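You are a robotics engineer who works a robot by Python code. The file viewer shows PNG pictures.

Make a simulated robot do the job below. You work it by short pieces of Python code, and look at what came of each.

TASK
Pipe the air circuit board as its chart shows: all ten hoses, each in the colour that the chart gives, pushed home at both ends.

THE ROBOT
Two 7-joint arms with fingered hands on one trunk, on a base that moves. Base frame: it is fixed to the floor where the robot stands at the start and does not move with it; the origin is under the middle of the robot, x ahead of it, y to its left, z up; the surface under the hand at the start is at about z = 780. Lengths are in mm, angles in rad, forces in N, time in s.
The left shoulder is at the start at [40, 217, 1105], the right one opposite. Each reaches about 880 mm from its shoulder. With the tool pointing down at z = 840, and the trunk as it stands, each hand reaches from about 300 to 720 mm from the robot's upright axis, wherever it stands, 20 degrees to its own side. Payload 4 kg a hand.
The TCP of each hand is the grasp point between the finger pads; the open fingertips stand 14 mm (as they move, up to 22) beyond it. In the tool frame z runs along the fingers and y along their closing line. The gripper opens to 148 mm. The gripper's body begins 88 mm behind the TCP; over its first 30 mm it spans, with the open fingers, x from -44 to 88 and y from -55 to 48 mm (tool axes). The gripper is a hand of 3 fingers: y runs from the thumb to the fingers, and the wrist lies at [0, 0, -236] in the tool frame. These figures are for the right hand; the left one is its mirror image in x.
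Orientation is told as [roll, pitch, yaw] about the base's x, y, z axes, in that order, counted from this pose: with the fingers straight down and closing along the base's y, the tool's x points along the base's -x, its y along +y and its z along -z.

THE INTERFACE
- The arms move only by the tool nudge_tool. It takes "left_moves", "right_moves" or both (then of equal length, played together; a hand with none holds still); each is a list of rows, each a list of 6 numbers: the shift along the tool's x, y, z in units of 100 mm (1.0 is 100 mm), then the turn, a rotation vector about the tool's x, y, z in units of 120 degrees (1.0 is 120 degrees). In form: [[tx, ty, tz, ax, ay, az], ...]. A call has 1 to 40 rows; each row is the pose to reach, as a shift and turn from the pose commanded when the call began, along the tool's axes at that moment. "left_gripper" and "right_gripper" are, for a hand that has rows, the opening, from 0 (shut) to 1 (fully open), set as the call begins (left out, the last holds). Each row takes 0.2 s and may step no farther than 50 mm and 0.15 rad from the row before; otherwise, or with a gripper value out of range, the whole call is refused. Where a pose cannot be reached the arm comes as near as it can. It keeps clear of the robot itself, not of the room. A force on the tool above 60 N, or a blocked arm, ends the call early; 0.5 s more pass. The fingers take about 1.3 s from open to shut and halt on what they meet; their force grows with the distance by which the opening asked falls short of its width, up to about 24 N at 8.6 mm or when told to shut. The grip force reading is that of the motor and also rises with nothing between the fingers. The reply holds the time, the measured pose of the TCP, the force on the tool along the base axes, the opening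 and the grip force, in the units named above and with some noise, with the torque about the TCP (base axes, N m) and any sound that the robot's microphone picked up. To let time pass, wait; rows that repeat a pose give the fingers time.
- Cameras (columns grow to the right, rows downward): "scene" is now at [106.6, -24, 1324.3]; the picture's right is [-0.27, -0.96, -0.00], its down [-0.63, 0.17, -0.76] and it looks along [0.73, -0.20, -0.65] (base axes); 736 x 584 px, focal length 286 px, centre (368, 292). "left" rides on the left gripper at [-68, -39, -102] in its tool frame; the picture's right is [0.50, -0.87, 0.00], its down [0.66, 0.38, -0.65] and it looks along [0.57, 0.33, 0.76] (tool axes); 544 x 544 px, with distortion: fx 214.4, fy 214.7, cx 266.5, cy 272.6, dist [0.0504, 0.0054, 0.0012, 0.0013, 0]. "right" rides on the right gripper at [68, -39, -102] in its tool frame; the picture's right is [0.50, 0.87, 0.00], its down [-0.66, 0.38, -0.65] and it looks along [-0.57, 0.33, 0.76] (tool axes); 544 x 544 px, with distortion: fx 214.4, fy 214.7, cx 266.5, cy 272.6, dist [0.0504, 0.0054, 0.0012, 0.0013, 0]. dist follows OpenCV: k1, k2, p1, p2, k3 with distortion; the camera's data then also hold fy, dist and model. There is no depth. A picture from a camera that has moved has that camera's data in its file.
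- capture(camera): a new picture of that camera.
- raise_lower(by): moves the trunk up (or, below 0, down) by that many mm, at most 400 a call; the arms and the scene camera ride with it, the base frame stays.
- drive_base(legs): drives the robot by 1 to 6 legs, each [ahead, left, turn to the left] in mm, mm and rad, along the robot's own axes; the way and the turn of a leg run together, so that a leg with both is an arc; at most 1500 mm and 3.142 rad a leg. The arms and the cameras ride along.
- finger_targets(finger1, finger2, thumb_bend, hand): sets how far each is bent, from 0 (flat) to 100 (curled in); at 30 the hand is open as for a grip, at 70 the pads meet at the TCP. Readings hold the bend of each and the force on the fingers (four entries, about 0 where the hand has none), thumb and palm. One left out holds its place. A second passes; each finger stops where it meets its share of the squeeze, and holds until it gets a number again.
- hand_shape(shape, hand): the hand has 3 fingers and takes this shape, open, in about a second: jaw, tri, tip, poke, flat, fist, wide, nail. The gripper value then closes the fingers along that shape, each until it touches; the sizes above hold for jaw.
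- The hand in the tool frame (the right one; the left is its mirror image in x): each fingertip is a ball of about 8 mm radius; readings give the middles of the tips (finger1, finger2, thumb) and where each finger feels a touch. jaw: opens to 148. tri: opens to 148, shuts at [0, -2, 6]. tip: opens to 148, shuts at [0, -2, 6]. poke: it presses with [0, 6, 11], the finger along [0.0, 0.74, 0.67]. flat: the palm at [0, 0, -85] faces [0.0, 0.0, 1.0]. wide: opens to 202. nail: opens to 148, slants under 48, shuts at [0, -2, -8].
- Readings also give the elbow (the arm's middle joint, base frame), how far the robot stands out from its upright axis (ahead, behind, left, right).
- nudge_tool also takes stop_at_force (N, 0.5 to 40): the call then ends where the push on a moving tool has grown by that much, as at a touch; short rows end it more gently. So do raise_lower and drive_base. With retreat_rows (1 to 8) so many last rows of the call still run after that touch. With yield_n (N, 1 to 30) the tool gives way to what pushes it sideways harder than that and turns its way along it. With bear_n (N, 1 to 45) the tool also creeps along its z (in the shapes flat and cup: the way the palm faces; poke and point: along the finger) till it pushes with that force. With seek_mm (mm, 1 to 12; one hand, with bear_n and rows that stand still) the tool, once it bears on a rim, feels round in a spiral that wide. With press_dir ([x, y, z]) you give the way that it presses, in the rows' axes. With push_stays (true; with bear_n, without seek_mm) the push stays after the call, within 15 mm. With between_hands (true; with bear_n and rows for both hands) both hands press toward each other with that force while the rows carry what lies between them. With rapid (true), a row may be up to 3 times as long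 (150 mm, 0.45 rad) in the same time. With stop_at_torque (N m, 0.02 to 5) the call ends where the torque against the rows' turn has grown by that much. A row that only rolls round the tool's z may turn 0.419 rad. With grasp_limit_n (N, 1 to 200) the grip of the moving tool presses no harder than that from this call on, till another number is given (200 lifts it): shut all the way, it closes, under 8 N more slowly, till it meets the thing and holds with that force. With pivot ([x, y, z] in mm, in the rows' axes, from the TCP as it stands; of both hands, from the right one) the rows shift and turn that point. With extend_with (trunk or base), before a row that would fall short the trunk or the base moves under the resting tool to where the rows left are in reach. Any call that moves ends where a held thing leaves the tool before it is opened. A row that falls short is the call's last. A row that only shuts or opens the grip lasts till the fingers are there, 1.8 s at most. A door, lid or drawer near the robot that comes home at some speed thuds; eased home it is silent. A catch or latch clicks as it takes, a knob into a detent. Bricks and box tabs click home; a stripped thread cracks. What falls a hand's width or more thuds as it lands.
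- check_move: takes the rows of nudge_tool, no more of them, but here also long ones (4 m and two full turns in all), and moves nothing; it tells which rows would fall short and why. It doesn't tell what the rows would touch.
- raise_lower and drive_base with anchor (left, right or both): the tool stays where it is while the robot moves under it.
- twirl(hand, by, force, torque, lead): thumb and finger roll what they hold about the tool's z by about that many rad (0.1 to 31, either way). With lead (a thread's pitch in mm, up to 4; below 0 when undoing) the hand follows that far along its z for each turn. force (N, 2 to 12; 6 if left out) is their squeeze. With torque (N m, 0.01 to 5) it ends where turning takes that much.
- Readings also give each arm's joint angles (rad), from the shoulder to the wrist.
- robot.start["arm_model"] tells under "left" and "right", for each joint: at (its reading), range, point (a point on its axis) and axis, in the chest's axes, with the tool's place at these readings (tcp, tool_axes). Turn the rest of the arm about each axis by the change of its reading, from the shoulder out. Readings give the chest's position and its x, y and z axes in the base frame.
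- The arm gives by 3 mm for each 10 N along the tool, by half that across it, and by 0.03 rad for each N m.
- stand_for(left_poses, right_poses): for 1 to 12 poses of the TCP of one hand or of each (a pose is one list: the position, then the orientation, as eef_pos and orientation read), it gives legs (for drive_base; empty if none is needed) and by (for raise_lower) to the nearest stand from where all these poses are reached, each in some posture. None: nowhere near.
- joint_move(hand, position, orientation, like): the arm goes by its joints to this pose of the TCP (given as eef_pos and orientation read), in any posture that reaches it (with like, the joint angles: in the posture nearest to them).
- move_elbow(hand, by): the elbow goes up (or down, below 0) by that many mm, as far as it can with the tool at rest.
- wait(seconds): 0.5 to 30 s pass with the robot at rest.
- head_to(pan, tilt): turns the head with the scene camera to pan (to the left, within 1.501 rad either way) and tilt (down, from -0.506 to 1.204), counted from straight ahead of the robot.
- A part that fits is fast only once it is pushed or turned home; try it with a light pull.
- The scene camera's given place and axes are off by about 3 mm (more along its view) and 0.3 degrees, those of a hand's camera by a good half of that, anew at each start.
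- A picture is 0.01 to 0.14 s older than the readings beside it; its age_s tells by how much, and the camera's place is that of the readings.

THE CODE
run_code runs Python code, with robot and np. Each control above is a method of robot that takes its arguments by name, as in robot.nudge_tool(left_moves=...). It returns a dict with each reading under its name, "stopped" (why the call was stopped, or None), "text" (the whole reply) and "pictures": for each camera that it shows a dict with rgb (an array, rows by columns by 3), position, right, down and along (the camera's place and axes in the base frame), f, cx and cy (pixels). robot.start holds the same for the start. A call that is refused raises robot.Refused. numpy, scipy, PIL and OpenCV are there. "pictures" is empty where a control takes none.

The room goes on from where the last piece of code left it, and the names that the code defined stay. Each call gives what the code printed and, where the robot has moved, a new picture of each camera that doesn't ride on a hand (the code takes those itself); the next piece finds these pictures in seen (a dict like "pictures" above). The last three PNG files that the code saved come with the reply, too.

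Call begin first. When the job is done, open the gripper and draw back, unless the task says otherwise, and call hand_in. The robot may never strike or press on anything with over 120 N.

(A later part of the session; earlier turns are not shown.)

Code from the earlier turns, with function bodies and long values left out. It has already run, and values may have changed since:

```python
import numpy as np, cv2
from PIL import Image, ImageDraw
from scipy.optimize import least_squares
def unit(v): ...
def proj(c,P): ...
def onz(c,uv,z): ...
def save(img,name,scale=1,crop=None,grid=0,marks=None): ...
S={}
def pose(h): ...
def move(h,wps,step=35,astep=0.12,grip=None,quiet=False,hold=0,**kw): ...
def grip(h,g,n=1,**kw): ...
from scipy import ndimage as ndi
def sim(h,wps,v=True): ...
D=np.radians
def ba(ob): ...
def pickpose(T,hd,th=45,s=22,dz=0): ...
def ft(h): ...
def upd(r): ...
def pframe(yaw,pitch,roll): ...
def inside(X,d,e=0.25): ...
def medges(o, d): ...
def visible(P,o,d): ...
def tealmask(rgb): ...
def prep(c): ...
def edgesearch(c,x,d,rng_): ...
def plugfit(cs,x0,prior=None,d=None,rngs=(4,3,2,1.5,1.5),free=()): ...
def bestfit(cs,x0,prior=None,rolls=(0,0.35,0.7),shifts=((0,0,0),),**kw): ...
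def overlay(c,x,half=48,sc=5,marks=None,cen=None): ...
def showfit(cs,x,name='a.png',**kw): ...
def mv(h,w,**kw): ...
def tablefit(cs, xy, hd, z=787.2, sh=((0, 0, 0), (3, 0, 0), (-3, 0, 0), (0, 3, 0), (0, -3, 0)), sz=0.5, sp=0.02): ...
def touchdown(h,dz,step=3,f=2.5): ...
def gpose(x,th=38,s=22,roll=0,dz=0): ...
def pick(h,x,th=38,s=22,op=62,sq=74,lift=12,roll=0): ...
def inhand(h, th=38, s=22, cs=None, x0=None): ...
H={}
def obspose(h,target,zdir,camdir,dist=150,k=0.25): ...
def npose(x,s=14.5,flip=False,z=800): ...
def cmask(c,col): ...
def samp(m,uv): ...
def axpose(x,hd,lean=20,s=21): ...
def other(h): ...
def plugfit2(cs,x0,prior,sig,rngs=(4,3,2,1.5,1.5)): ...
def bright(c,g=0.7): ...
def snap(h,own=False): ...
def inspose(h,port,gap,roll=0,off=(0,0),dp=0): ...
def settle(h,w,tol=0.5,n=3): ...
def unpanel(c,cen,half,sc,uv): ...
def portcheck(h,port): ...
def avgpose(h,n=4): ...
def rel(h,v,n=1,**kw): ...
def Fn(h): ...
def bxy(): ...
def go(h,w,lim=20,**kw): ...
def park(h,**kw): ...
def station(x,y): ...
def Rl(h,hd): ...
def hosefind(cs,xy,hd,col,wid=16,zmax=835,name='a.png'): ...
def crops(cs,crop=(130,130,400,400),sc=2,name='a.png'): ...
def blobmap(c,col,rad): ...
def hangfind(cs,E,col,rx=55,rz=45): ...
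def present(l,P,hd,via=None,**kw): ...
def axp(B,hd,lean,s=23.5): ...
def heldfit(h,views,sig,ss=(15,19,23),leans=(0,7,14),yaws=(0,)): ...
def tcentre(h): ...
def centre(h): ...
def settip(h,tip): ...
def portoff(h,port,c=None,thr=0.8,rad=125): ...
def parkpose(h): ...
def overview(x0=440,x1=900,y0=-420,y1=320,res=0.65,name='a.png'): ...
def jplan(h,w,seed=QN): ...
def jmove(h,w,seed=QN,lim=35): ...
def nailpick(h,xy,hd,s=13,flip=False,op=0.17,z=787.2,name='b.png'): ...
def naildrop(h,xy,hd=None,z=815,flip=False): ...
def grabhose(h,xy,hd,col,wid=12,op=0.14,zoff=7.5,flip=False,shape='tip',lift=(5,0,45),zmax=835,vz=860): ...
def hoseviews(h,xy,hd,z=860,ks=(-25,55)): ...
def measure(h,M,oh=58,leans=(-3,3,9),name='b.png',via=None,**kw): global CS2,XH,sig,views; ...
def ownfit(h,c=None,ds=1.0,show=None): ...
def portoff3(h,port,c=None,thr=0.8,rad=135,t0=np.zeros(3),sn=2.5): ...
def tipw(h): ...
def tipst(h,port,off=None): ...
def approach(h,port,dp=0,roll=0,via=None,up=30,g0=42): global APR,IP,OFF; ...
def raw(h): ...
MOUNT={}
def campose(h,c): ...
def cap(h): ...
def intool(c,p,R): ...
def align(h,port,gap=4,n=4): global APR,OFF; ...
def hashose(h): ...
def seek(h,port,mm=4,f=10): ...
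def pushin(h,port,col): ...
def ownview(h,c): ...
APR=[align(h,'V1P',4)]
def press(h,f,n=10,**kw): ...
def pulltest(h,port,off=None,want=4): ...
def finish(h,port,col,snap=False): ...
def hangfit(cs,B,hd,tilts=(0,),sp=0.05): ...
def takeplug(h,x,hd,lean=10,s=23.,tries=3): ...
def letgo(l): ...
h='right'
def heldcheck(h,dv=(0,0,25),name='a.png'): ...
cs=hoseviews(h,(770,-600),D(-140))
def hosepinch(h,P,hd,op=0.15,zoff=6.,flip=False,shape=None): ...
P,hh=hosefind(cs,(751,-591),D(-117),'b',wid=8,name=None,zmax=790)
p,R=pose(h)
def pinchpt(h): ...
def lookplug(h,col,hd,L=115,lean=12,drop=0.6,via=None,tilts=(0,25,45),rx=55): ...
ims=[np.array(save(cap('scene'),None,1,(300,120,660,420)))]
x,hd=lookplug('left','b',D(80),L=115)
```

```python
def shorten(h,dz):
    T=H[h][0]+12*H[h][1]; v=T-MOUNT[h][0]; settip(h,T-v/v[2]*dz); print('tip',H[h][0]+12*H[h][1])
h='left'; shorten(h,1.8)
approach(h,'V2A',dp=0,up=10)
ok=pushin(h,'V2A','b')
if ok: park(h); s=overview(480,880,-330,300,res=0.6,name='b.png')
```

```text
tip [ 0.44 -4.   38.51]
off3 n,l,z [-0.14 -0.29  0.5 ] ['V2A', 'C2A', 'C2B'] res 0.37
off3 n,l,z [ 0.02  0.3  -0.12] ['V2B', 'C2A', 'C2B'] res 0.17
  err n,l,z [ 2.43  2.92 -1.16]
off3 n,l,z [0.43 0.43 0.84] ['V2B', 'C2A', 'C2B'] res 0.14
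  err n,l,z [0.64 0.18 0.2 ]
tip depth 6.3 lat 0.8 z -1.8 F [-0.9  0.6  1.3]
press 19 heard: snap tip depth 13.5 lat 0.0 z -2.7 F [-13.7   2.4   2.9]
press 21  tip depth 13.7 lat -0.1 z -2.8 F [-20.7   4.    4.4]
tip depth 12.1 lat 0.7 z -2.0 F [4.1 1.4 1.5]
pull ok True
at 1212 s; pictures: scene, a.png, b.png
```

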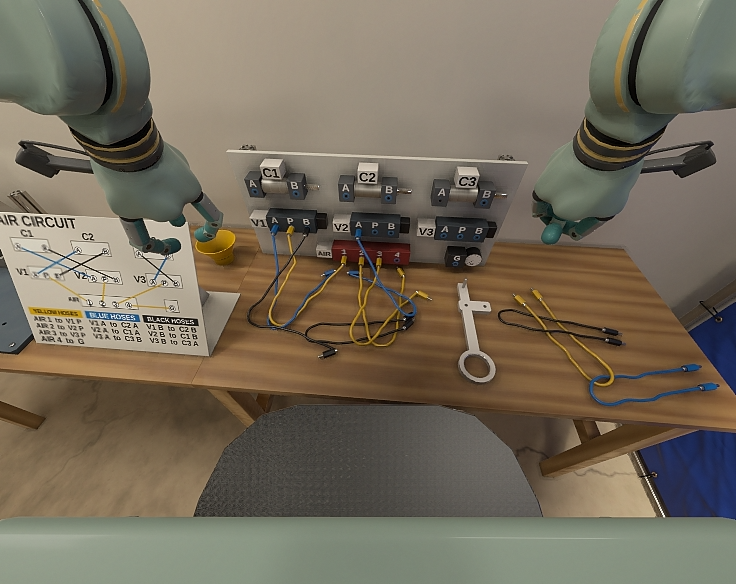

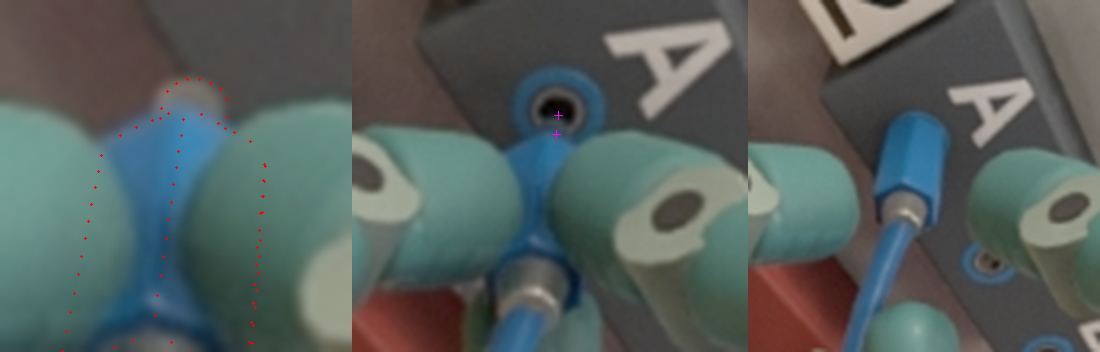

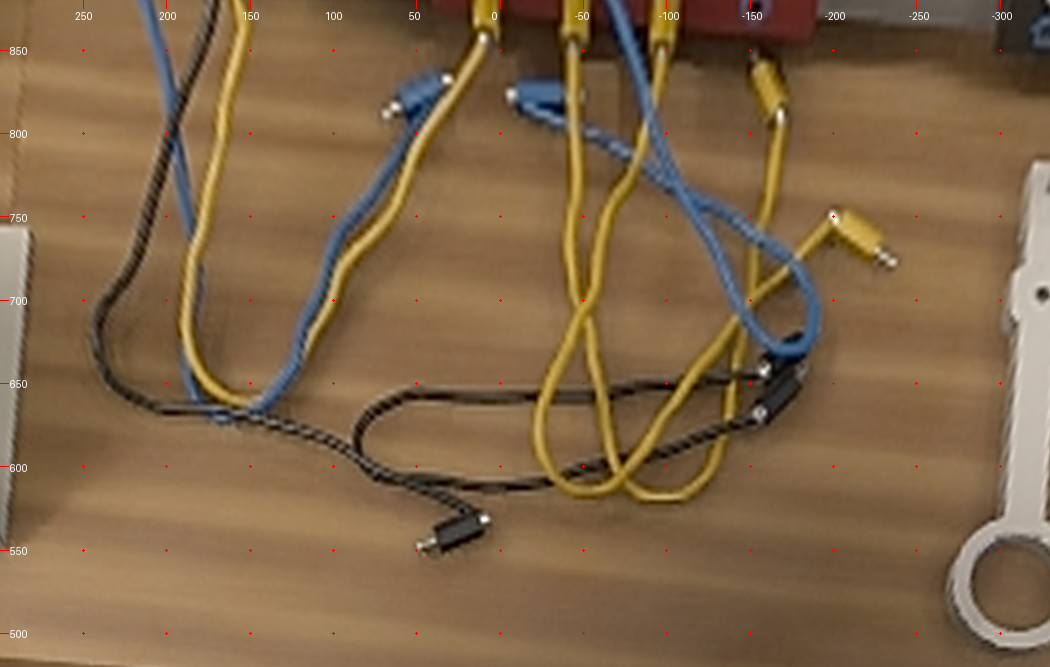

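```python
h='right'; upd(robot.hand_shape(shape='tip',hand=h))
go(h,([640,-230,1030],Rl(h,D(50))))
cs=hoseviews(h,(740,-145),D(55),z=885)
P,hh=hosefind(cs,(742,-142),D(55),'b',wid=12,zmax=815)
```

```text
NOT MOVED right {'board': 7, 'chart': 371, 'table': 170, 'tarp': 663, 'wall': 186, 'arm': 293} [0.19 0.  ]
Traceback (most recent call last):
  File "code115", line 4, in <module>
    cs=hoseviews(h,(740,-145),D(55),z=885)
  File "code75", line 20, in hoseviews
    go(h,[(w[0]+[0,0,70],R),w] if i==0 and p[2]>z+90 else w,grip=0.7); upd(robot.wait(seconds=0.5)); cs.append(cap(h))
    ~~^^^^^^^^^^^^^^^^^^^^^^^^^^^^^^^^^^^^^^^^^^^^^^^^^^^^^^^^^^^^^^^
RuntimeError: clearance
at 1215 s; pictures: scene
```

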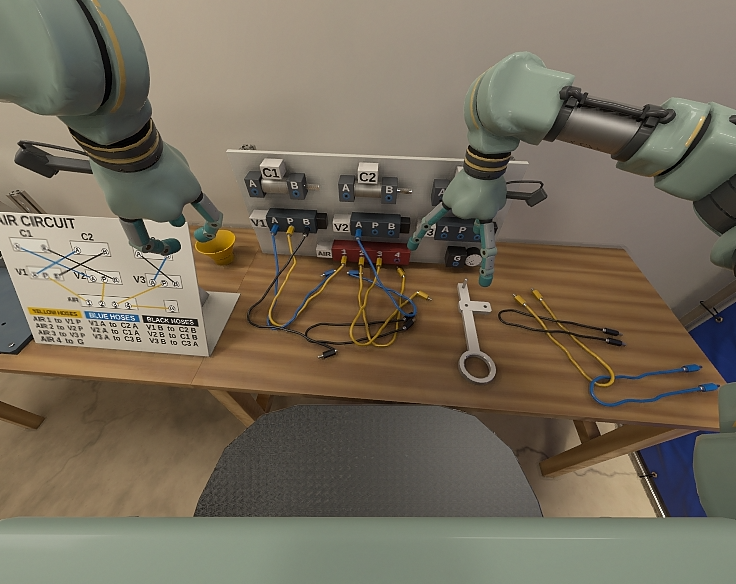

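```python
print(pose('right')[0],pose('left')[0],S['base_pos'] if 'base_pos' in S else [k for k in S])
overview(520,860,-330,280,res=0.6,name='a.png')
c=cap('scene'); save(bright(c),'b.png',1.6)
```

```text
[ 642.7 -230.9 1029.2] [ 562.4  196.9 1130.3] ['stopped', 'text', 't', 'left_eef_pos', 'left_orientation', 'left_ft_force', 'left_torque', 'left_gripper_width', 'left_gripper_force', 'left_shape', 'left_bend', 'left_finger forces', 'left_fingertips', 'left_joint angles', 'left_elbow', 'right_eef_pos', 'right_orientation', 'right_ft_force', 'right_torque', 'right_gripper_width', 'right_gripper_force', 'right_shape', 'right_bend', 'right_finger forces', 'right_fingertips', 'right_joint angles', 'right_elbow', 'trunk travel left (down, up)', 'robot x, y, heading', 'stands out', 'chest position', 'chest axes', 'head pan, tilt', "right joints allow a turn about the tool's z of", 'right hand out of reach, approached as far as the arm can', 'stopped in row 10 (right hand)', "left joints allow a turn about the tool's z of", 'stopped in row 4 (left hand)', 'stopped in row 6 (left hand)', 'stopped in row 3 (left hand)', 'heard', 'stopped in row 9 (right hand)', 'stopped in row 11 (left hand)', 'stopped in row 8 (right hand)', 'left hand out of reach, approached as far as the arm can', 'stopped in row 8 (left hand)', 'stopped in row 7 (left hand)', 'stopped in row 5 (right hand)', 'stopped in row 11 (right hand)', 'stopped in row 7 (right hand)', 'stopped in row 12 (right hand)', 'stopped in row 10 (left hand)']
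at 1215 s; pictures: scene, a.png, b.png
```

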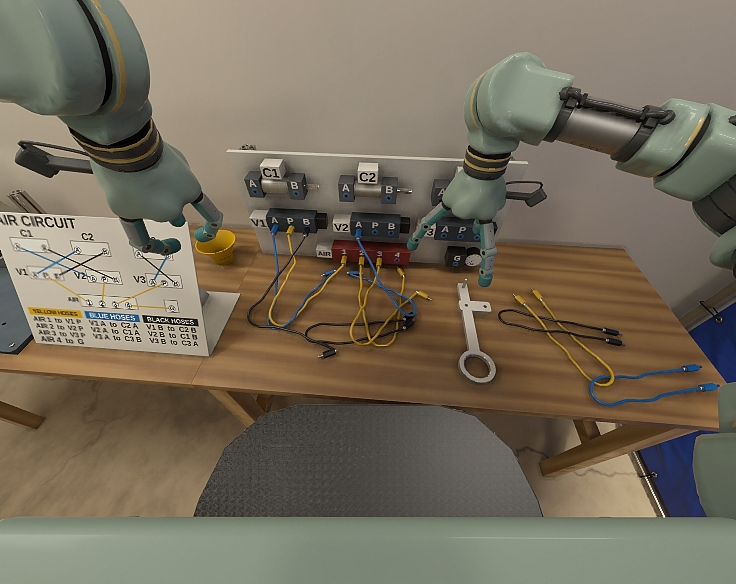

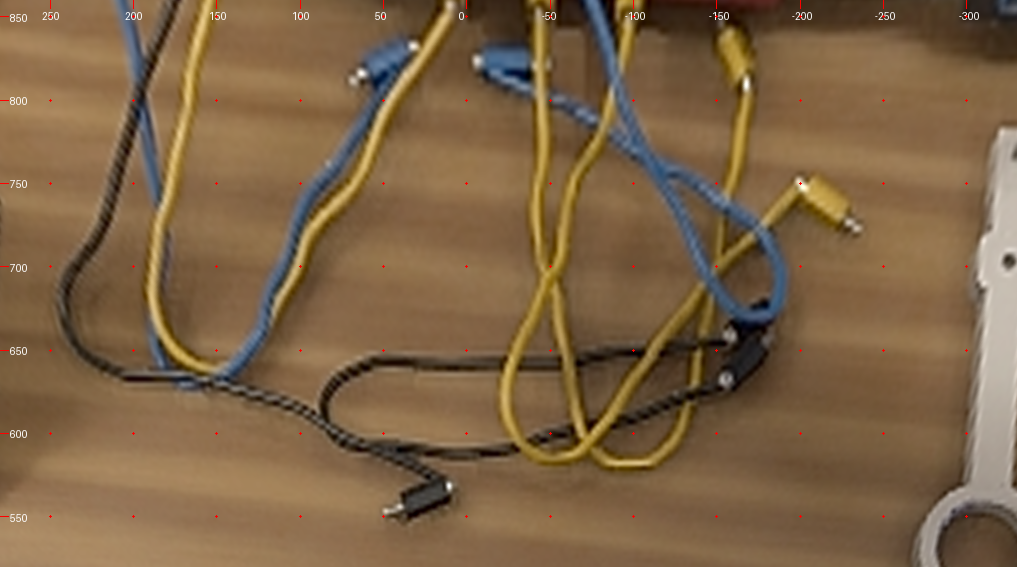

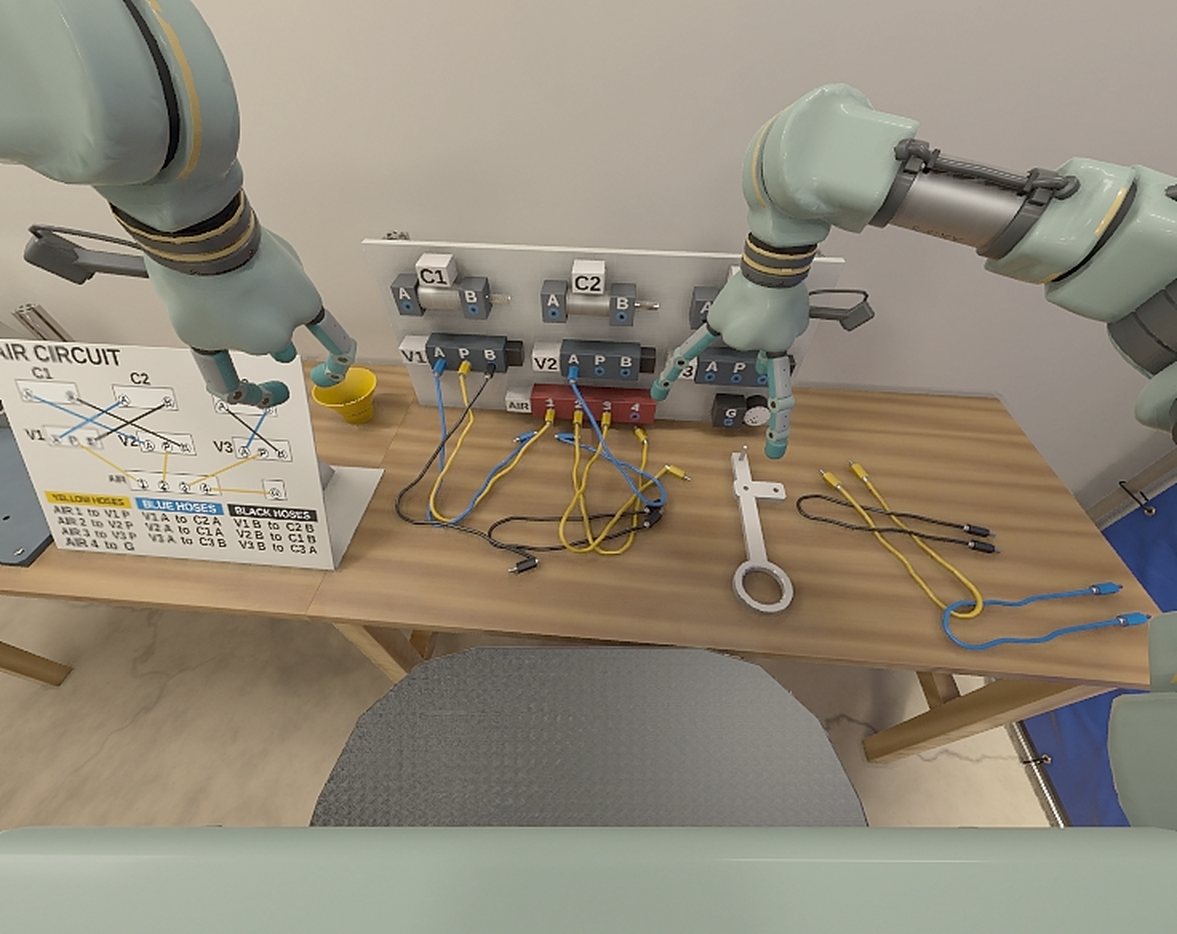

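```python
cs=hoseviews('right',(728,-155),D(50),z=890,ks=(0,60))
P,hh=hosefind(cs,(745,-135),D(50),'b',wid=22,zmax=850,name=None)
print(P,np.degrees(hh))
Image.fromarray(np.hstack([np.array(save(bright(c,0.8),None,1.5,(100,60,460,420),marks=proj(c,[P]))) for c in cs])).save('a.png')
```

```text
hose [ 744.04 -134.2   792.  ] hd 60 slope -0.15 score 0.14
[ 744.04 -134.2   792.  ] 59.740282517223996
at 1220 s; pictures: scene, a.png
```

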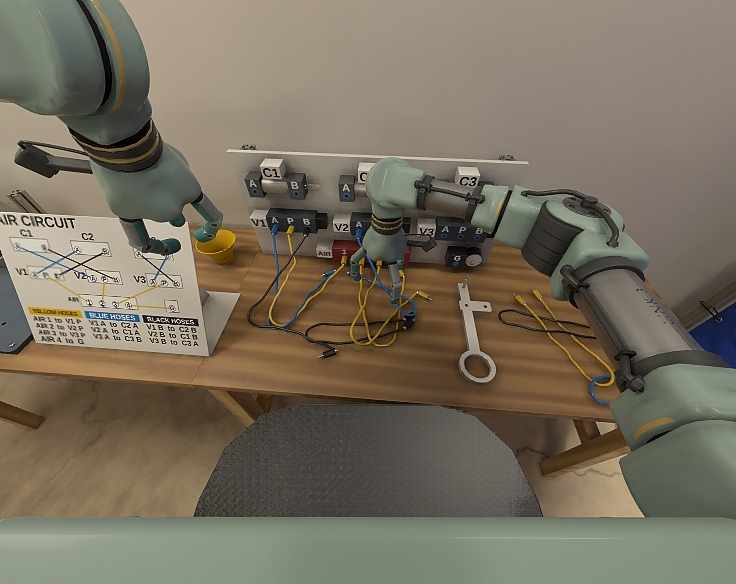

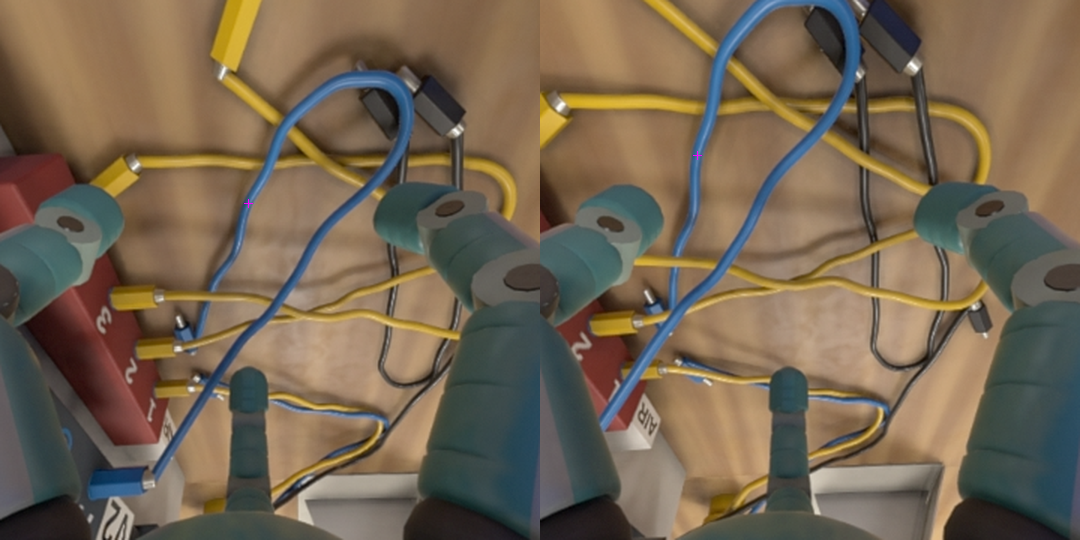

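```python
def raytrace(cs,uvs,col,z0=781,z1=880):
    m=cmask(cs[1],col); out=[]
    for uv in uvs:
        zs=np.arange(z0,z1,0.5); Q=np.array([onz(cs[0],uv,z) for z in zs]); u=proj(cs[1],Q).astype(np.float32)
        v=cv2.remap(m,u[None,:,0],u[None,:,1],cv2.INTER_LINEAR)[0]
        lab,n=ndi.label(v>0.4)
        print(np.round(uv),[np.round(Q[lab==i+1].mean(0),1).tolist() for i in range(n)])
import inspect
uv=[(100+x/1.5,60+y/1.5) for x,y in [(280,135),(268,165),(255,190),(245,212),(240,235),(232,258),(215,280),(385,175),(345,205),(318,245),(295,282)]]
raytrace(cs,uv,'b')
print(cs[0]['position'],cs[1]['position'])
```

```text
[287. 150.] [[719.9, -167.9, 793.2]]
[279. 170.] [[728.5, -153.8, 792.2]]
[270. 187.] [[738.2, -141.7, 793.8]]
[263. 201.] [[746.7, -129.5, 794.0]]
[260. 217.] [[752.9, -114.7, 794.2]]
[255. 232.] [[761.6, -99.5, 796.0]]
[243. 247.] [[779.1, -80.4, 791.0]]
[357. 177.] [[669.4, -144.7, 817.0]]
[330. 197.] [[688.3, -130.6, 812.5]]
[312. 223.] [[707.1, -120.3, 834.0]]
[297. 248.] [[722.0, -104.2, 842.8]]
[ 729.5  -211.51  995.11] [ 685.2  -174.61  992.81]
at 1220 s; pictures: none, as the robot has not moved
```

```python
P=np.array([750.,-122.,794.2]); hh=D(62)
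hosepinch('right',P,hh,op=0.14,zoff=7.5,shape='tip')
p,R=pose('right'); go('right',(p+[-8,-15,15],R),step=10); heldcheck('right')
save(bright(cap('right'),0.8),'a.png',1.6)
```

```text
tip down [ 0.85 -0.41  0.9 ]
w 0.0 14.6 [[5.4, 4.4, 8.8], [-3.0, 2.7, 7.6], [0.1, -9.1, 6.9]]
at 1229 s; pictures: scene, a.png
```

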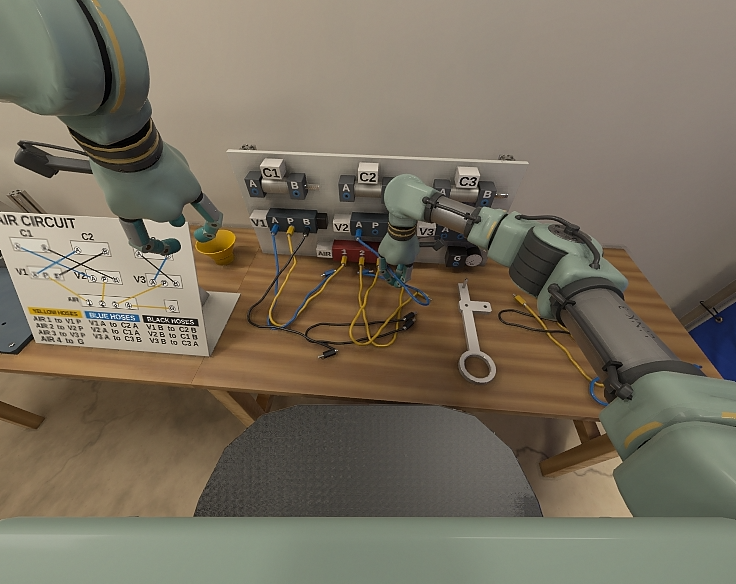

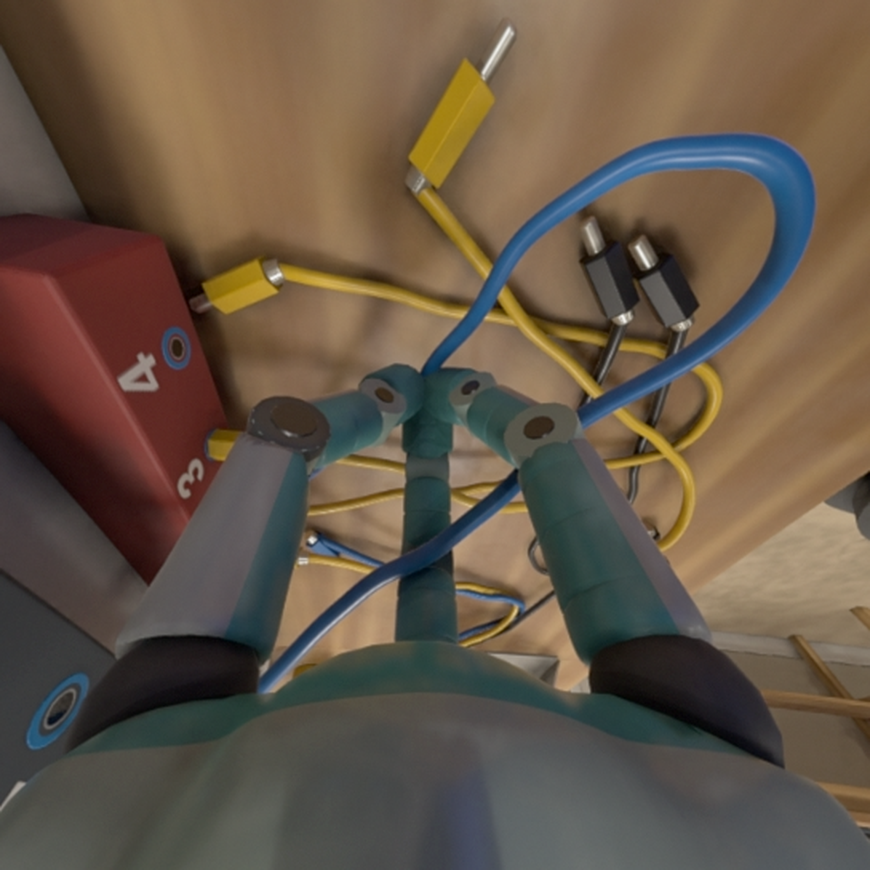

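```python
p,R=pose('right')
go('right',[(np.array([715.,-190,830]),R),(np.array([685.,-240,850]),R)],step=10)
c1=cap('scene')
go('right',[(np.array([665.,-235,920]),Rl('right',D(70)))],step=12)
c2=cap('scene')
Image.fromarray(np.hstack([np.array(save(bright(c),None,3,(290,200,470,370))) for c in (c1,c2)])).save('a.png')
print(S['right_ft_force'])
```

```text
[6.8, 6.8, -2.0]
at 1234 s; pictures: scene, a.png
```

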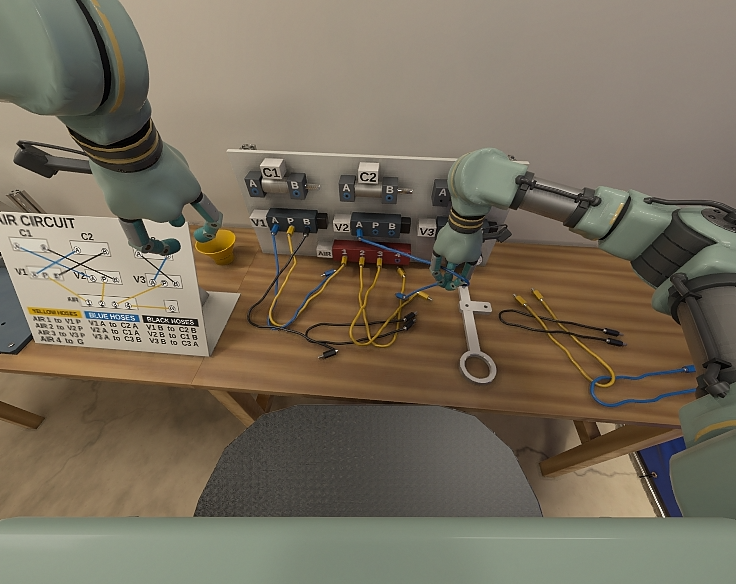

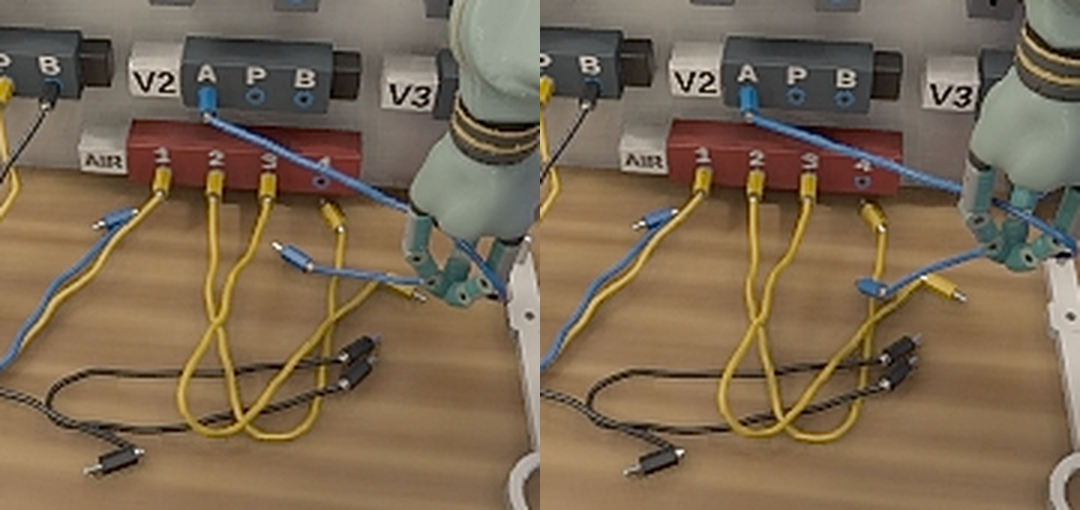

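```python
c0=cap('right')
go('right',[(np.array([675.,-190,935]),Rl('right',D(75)))],step=12); upd(robot.wait(seconds=0.5)); print(S['right_ft_force'])
go('right',[(np.array([670.,-130,960]),Rl('right',D(85)))],step=12); upd(robot.wait(seconds=0.5)); print(S['right_ft_force'])
c1=cap('right')
Image.fromarray(np.hstack([np.array(save(bright(c,0.8),None,1)) for c in (c0,c1)])).save('a.png')
save(bright(cap('scene')),'b.png',4,(270,170,490,370))
```

```text
[0.2, 1.2, 0.2]
[0.0, -0.8, 0.8]
at 1239 s; pictures: scene, a.png, b.png
```

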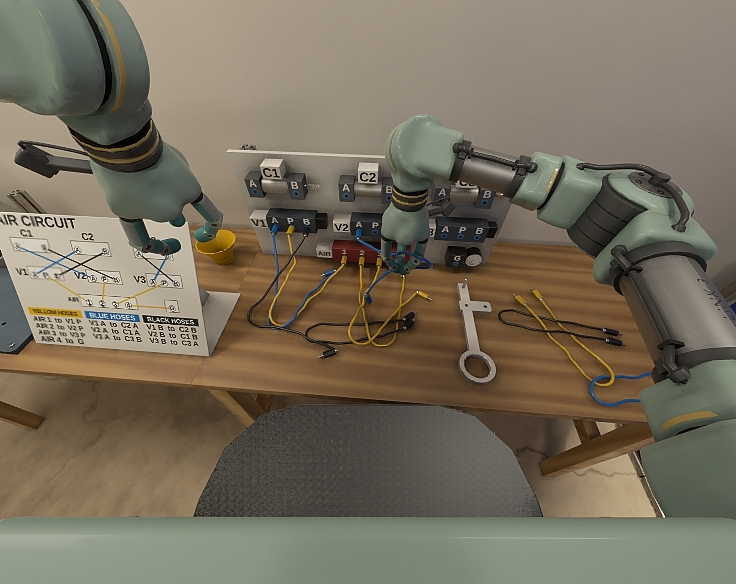

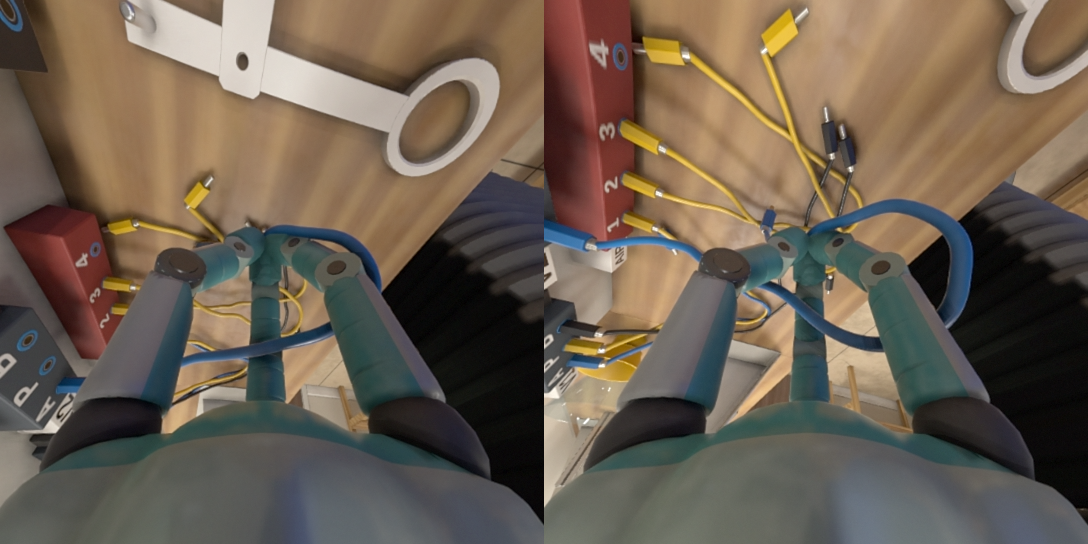

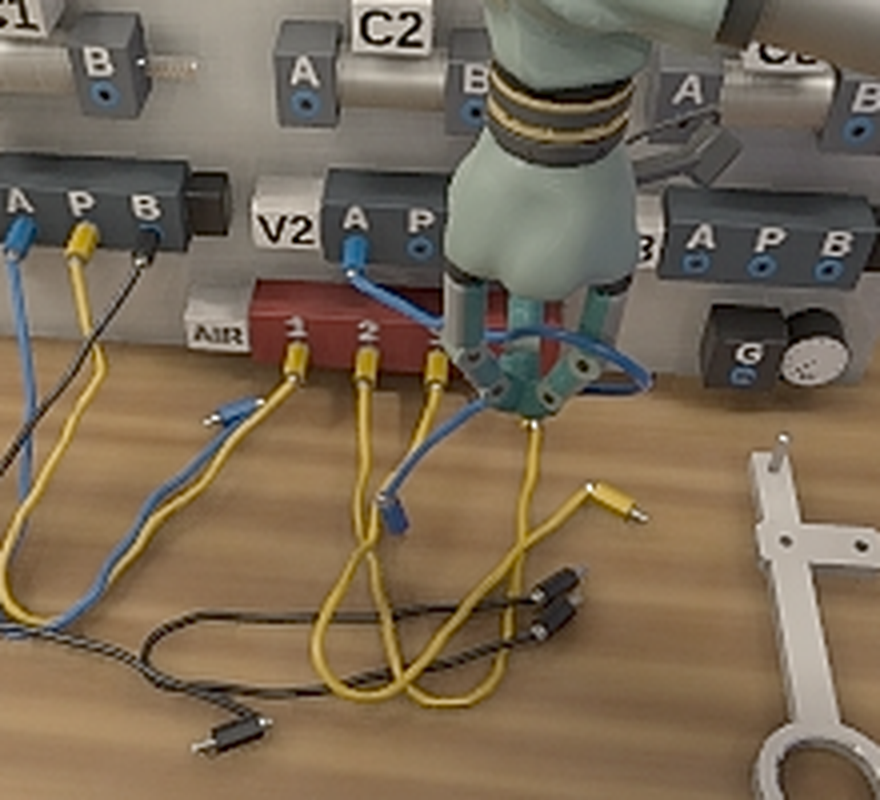

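```python
go('right',[(np.array([660.,-125,975]),Rl('right',D(85)))],step=12); upd(robot.wait(seconds=1.5))
x,hd=lookplug('left','b',D(85),L=125,lean=12,drop=0.72)
print(x[:3],np.degrees(x[3:]))
```

```text
blob [682.64 -58.73 833.6 ] 0.08
hang [682.08 -56.58 829.69] [ 0.04 -0.1  -0.99] tilt 6 0.57
rel [  22.04   66.36 -133.  ] hd 72
[682.08 -56.58 829.69] [109.2  -96.31  18.53]
at 1246 s; pictures: scene, a.png
```

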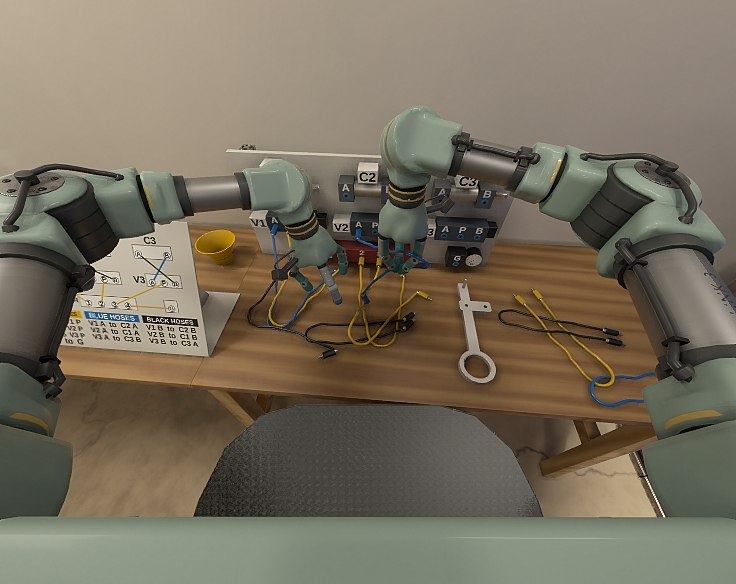

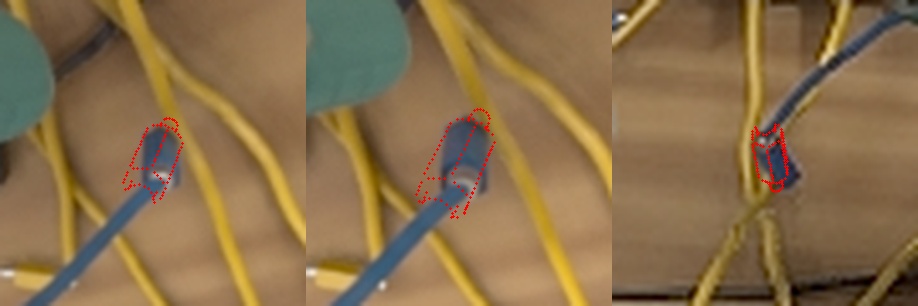

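```python
def anyfit(cs,B,tl=(0,25,50),naz=6,rolls=(0,0.5)):
    out=[]
    for t in tl:
        for az in (np.arange(naz)*2*np.pi/naz if t else [0]):
            pit=-(np.pi/2-D(t)) if t else -np.pi/2+0.01
            a=pframe(az,pit,0)[:,0]
            for r in rolls: out.append(plugfit(cs,np.r_[B+14.6*a,az,pit,r],rngs=(5,3,2,1.5)))
    out.sort(key=lambda o:-o[1])
    for x,s in out[:3]: print(np.round(x[:3],1),np.round(pframe(*x[3:6])[:,0],2),round(s,2))
    return out[0][0]
ca=cap('left'); sc=cap('scene'); cr=cap('right')
p,R=pose('left'); go('left',(p+[-35,0,0],R)); upd(robot.wait(seconds=0.5)); cb=cap('left')
Image.fromarray(np.hstack([overlay(bright(c),x,40,3.5) for c in (ca,cb,sc,cr)])).save('b.png')
B=x[:3]-14.6*pframe(*x[3:6])[:,0]
x2=anyfit([ca,cb,sc,cr],B+[-2,-3,0])
Image.fromarray(np.hstack([overlay(bright(c),x2,40,3.5) for c in (ca,cb,sc,cr)])).save('a.png')
```

```text
[683.7 -60.2 829.3] [ 0.07 -0.12 -0.99] 0.54
[678.9 -52.6 832.2] [-0.15  0.27 -0.95] 0.52
[684.7 -59.8 827.4] [ 0.28 -0.2  -0.94] 0.52
at 1248 s; pictures: scene, b.png, a.png
```

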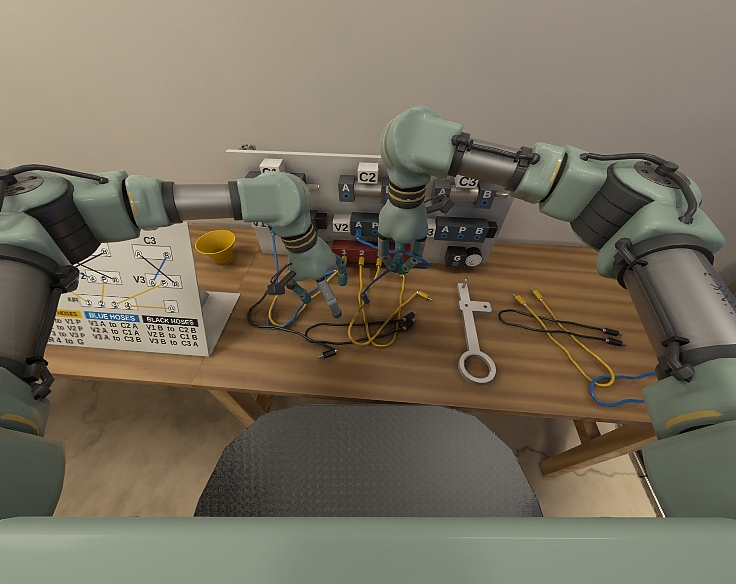

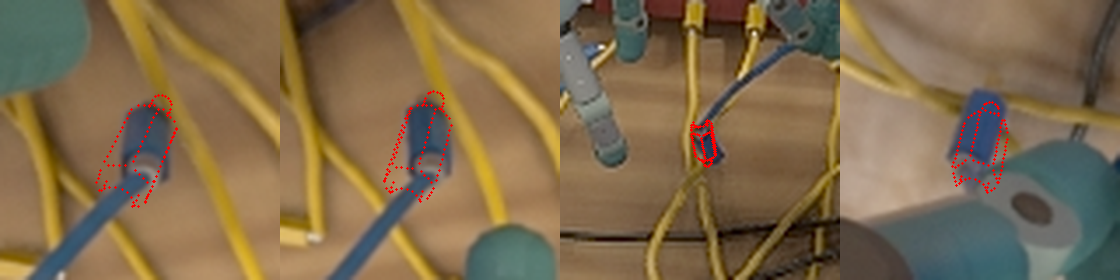

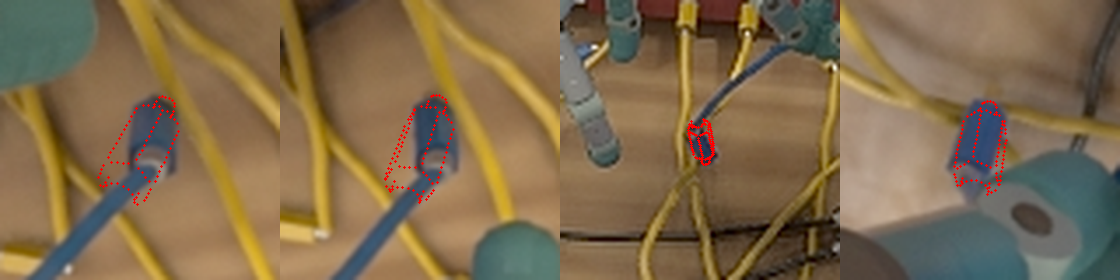

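```python
cs4=[ca,cb,sc,cr]
def uncrop(c,x,loc,half=40,s=3.5):
    F=pframe(*x[3:6]); u=proj(c,x[:3]-F[:,0]*10); x0,y0=int(u[0]-half),int(u[1]-half)
    return np.array([x0-.5+loc[0]/s,y0-.5+loc[1]/s])
def tri2(cs,uvs,P0):
    s=least_squares(lambda P:np.concatenate([proj(c,P)-u for c,u in zip(cs,uvs)]),P0); print(np.round(s.x,1),np.round(s.fun,1)); return s.x
J=tri2(cs4,[uncrop(c,x,l) for c,l in zip(cs4,[(145,175),(148,168),(141,128),(128,172)])],B)
Fr=tri2(cs4,[uncrop(c,x,l) for c,l in zip(cs4,[(152,115),(148,115),(153,158),(148,99)])],B)
a=unit(Fr-J); print(a,np.linalg.norm(Fr-J))
x3,s3=bestfit(cs4,np.r_[Fr,np.arctan2(a[1],a[0]),np.arcsin(a[2]),0],rngs=(3,2,1.5)); print(x3[:3],pframe(*x3[3:6])[:,0],s3)
Image.fromarray(np.hstack([overlay(bright(c),x3,40,3.5) for c in cs4])).save('a.png')
```

```text
[683.8 -50.9 851.9] [ 0.1 -0.5 -0.2  1.  -1.   0.8  0.  -0.4]
[684.5 -62.4 820.2] [ 0.6  1.  -0.4 -0.8  0.3  0.2  0.3  0.2]
[ 0.02 -0.34 -0.94] 33.7525820211449
[684.94 -61.55 822.87] [ 0.05 -0.35 -0.93] 0.6817872465557753
at 1248 s; pictures: a.png
```

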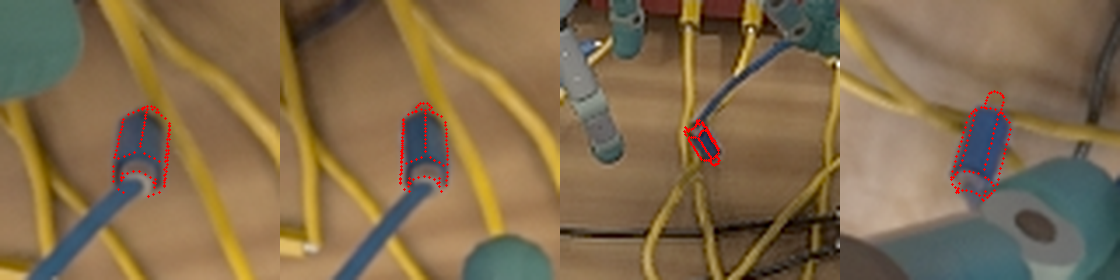

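```python
hd=D(80)
takeplug('left',x3,hd,lean=20,s=23)
```

```text
refit [-1.21 -0.6   0.56] 0.62
recentre [-0.53  0.99 -1.71] 0.68
w 9.7 [21.5, 21.4] centre [ 0.28 -0.56  5.47] 6.6
recentre [-2.44  0.83 -0.55] 0.68
w 12.2 [20.6, 20.8] centre [0.1  0.2  4.77] 7.0
at 1265 s; pictures: scene, a.png
```

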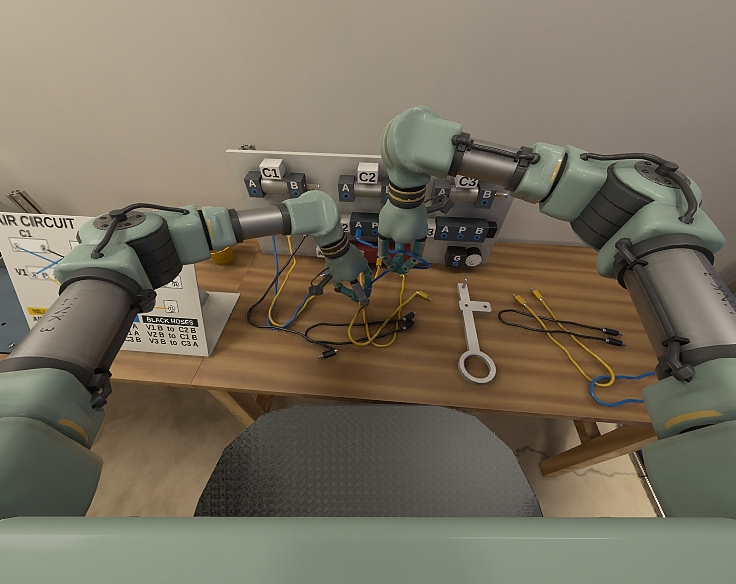

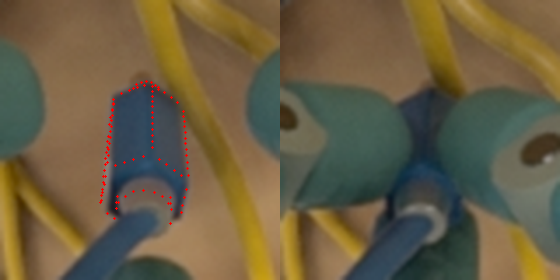

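```python
grip('right',0.45,n=5); p,R=pose('right'); c0=cap('right')
r=move('right',(p+[0,-15,70],R),step=12,stop_at_force=4,quiet=True); print(r['stopped']); upd(robot.wait(seconds=0.5))
c1=cap('right')
Image.fromarray(np.hstack([np.array(save(bright(c,0.8),None,1)) for c in (c0,c1)])).save('a.png')
```

```text
None
at 1271 s; pictures: scene, a.png
```

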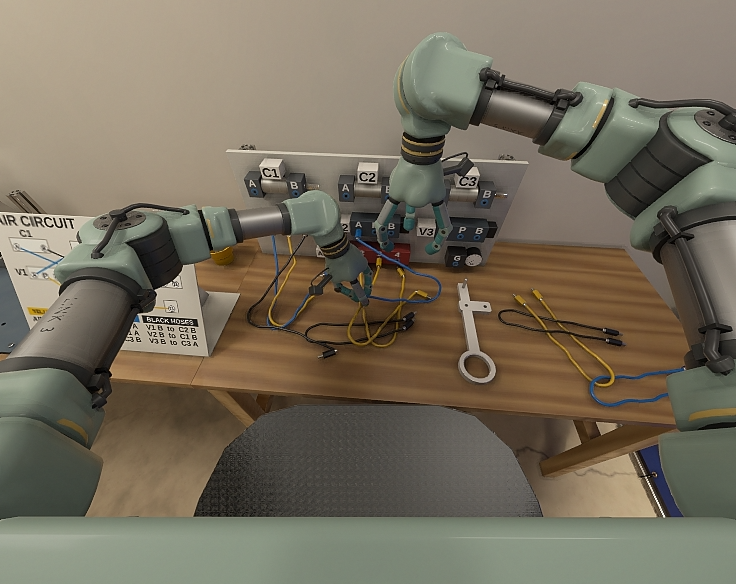

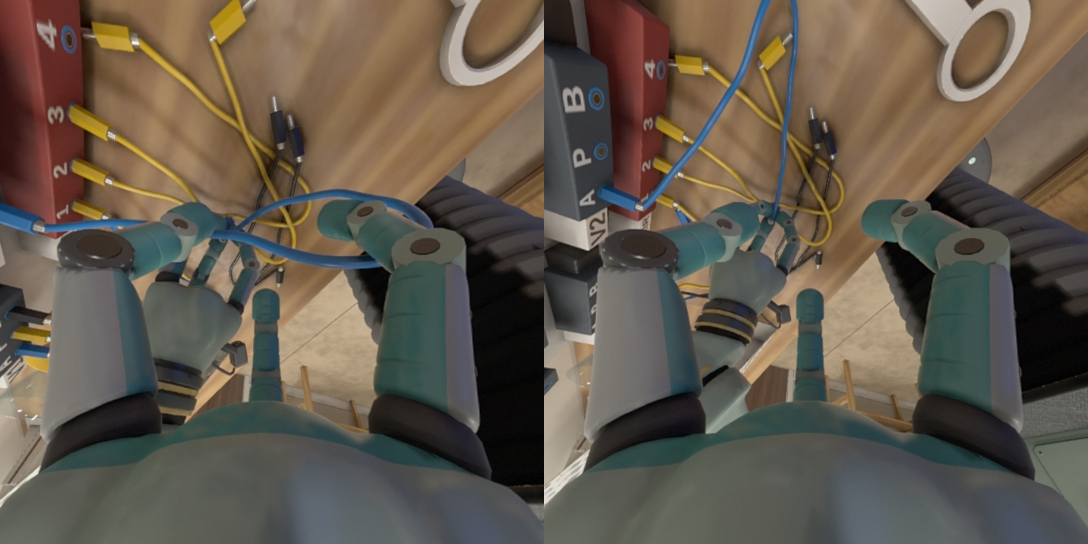

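```python
p,R=pose('right'); go('right',(p+[-10,-80,0],R))
p,R=pose('left'); go('left',(p+[0,10,50],R),step=15)
measure('left',(690,-10,930),oh=48,leans=(0,6,12))
```

```text
top [(np.float64(0.61), [1.1, -1.5, 40.1]), (np.float64(0.59), [1.3, -1.1, 39.9]), (np.float64(0.54), [1.7, -0.9, 39.9])]
held: s 23.2 yaw -3.1 pitch 2.0 score 0.56 shifts [ 0.98 -0.07 -0.34 -0.08 -0.12 -0.06] tip [ 1.83 -1.08 39.89]
right [1.016, 0.808, -1.293, 2.128, 0.714, -0.749, 1.707]
at 1296 s; pictures: scene, b.png
```

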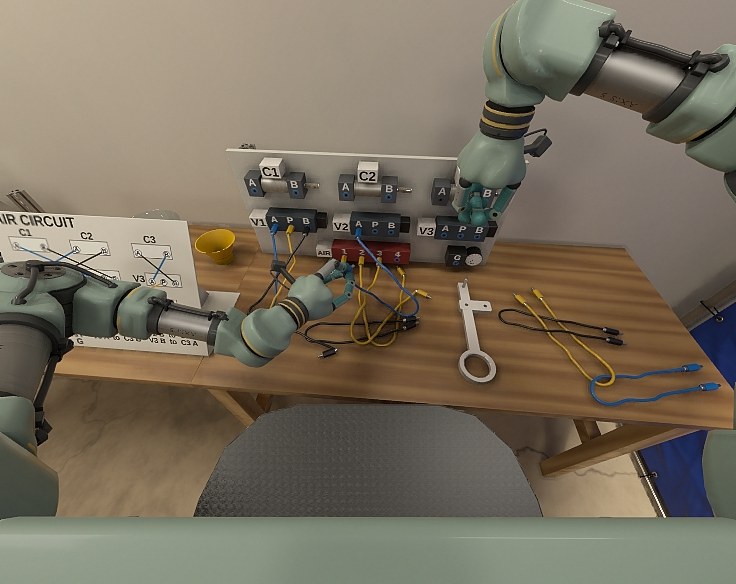

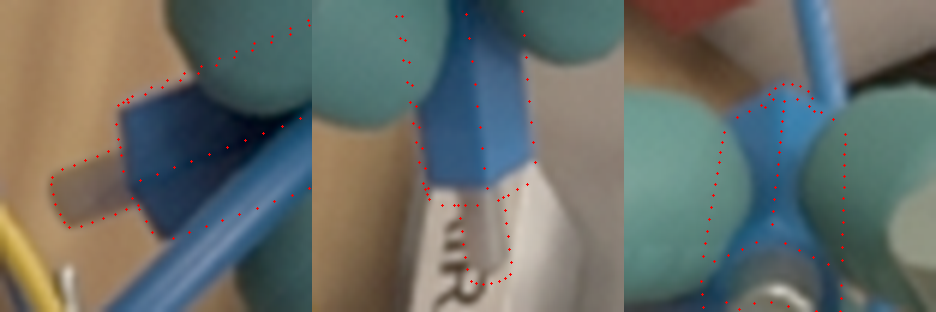

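```python
shorten('left',1.2)
p,R=pose('left'); print(p, S['left_joint angles'])
for roll in (0,-20,20,-40,40):
    w0=inspose('left','C1A',45,roll=D(roll)); w1=inspose('left','C1A',-12,roll=D(roll))
    print(roll,'cam',w0[0]+w0[1]@[-72,-42,-112]); sim('left',[(np.array([720,30,1020.]),w0[1]),w0,w1])
```

```text
tip [ 1.23 -1.4  38.69]
[682.4 -10.4 922.3] [1.337, 0.698, -2.016, 2.161, -0.171, -1.187, -0.941]
0 cam [ 676.85  292.15 1061.67]
sim q [ 1.44  0.88 -1.86  1.79 -0.11 -1.1  -0.85] err [0.02 0.  ] {'board': 90, 'chart': -13, 'table': 140, 'tarp': 1153, 'wall': 272, 'arm': 231}
-20 cam [ 677.81  303.68 1035.32]
sim q [ 1.33  0.9  -1.7   1.79 -0.11 -1.03 -0.63] err [0.01 0.  ] {'board': 90, 'chart': -26, 'table': 135, 'tarp': 1157, 'wall': 272, 'arm': 232}
20 cam [ 675.19  272.34 1082.49]
sim q [ 1.55  0.84 -2.03  1.79 -0.1  -1.17 -1.06] err [0.02 0.  ] {'board': 90, 'chart': 10, 'table': 137, 'tarp': 1151, 'wall': 272, 'arm': 231}
-40 cam [ 677.97  305.53 1006.6 ]
sim q [ 1.23  0.91 -1.54  1.79 -0.12 -0.96 -0.4 ] err [0.01 0.  ] {'board': 90, 'chart': -26, 'table': 129, 'tarp': 1160, 'wall': 272, 'arm': 234}
40 cam [ 673.04  246.63 1095.24]
sim q [ 1.65  0.79 -2.2   1.79 -0.08 -1.25 -1.26] err [0.02 0.  ] {'board': 90, 'chart': 29, 'table': 136, 'tarp': 1149, 'wall': 272, 'arm': 232}
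at 1296 s; pictures: none, as the robot has not moved
```

```python
w0=inspose('left','C1A',45,roll=D(55))
sim('left',[(np.array([700,30,1020.]),w0[1]),w0])
approach('left','C1A',dp=0,roll=55,up=10,via=[(np.array([700,30,1020.]),w0[1])])
Image.fromarray(np.hstack(APR)).save('a.png')
```

```text
sim q [ 1.73  0.85 -2.35  2.   -0.05 -1.47 -1.42] err [0.02 0.  ] {'board': 147, 'chart': 30, 'table': 134, 'tarp': 1148, 'wall': 329, 'arm': 226}
off3 n,l,z [ 0.32 -0.18 -0.41] ['C1A', 'C1B'] res 0.04
off3 n,l,z [ 0.32 -0.95  0.14] ['C1B'] res 0.0
  err n,l,z [0.9  0.22 1.09]
off3 n,l,z [ 0.32 -0.63  0.16] ['C1B'] res 0.0
  err n,l,z [-0.6   0.77  0.08]
off3 n,l,z [ 0.32  0.33 -0.63] ['C1B'] res 0.0
  err n,l,z [ 0.29 -0.54  0.61]
off3 n,l,z [0.32 0.18 0.4 ] ['C1B'] res 0.0
  err n,l,z [-0.41  0.26 -0.67]
at 1311 s; pictures: scene, a.png
```

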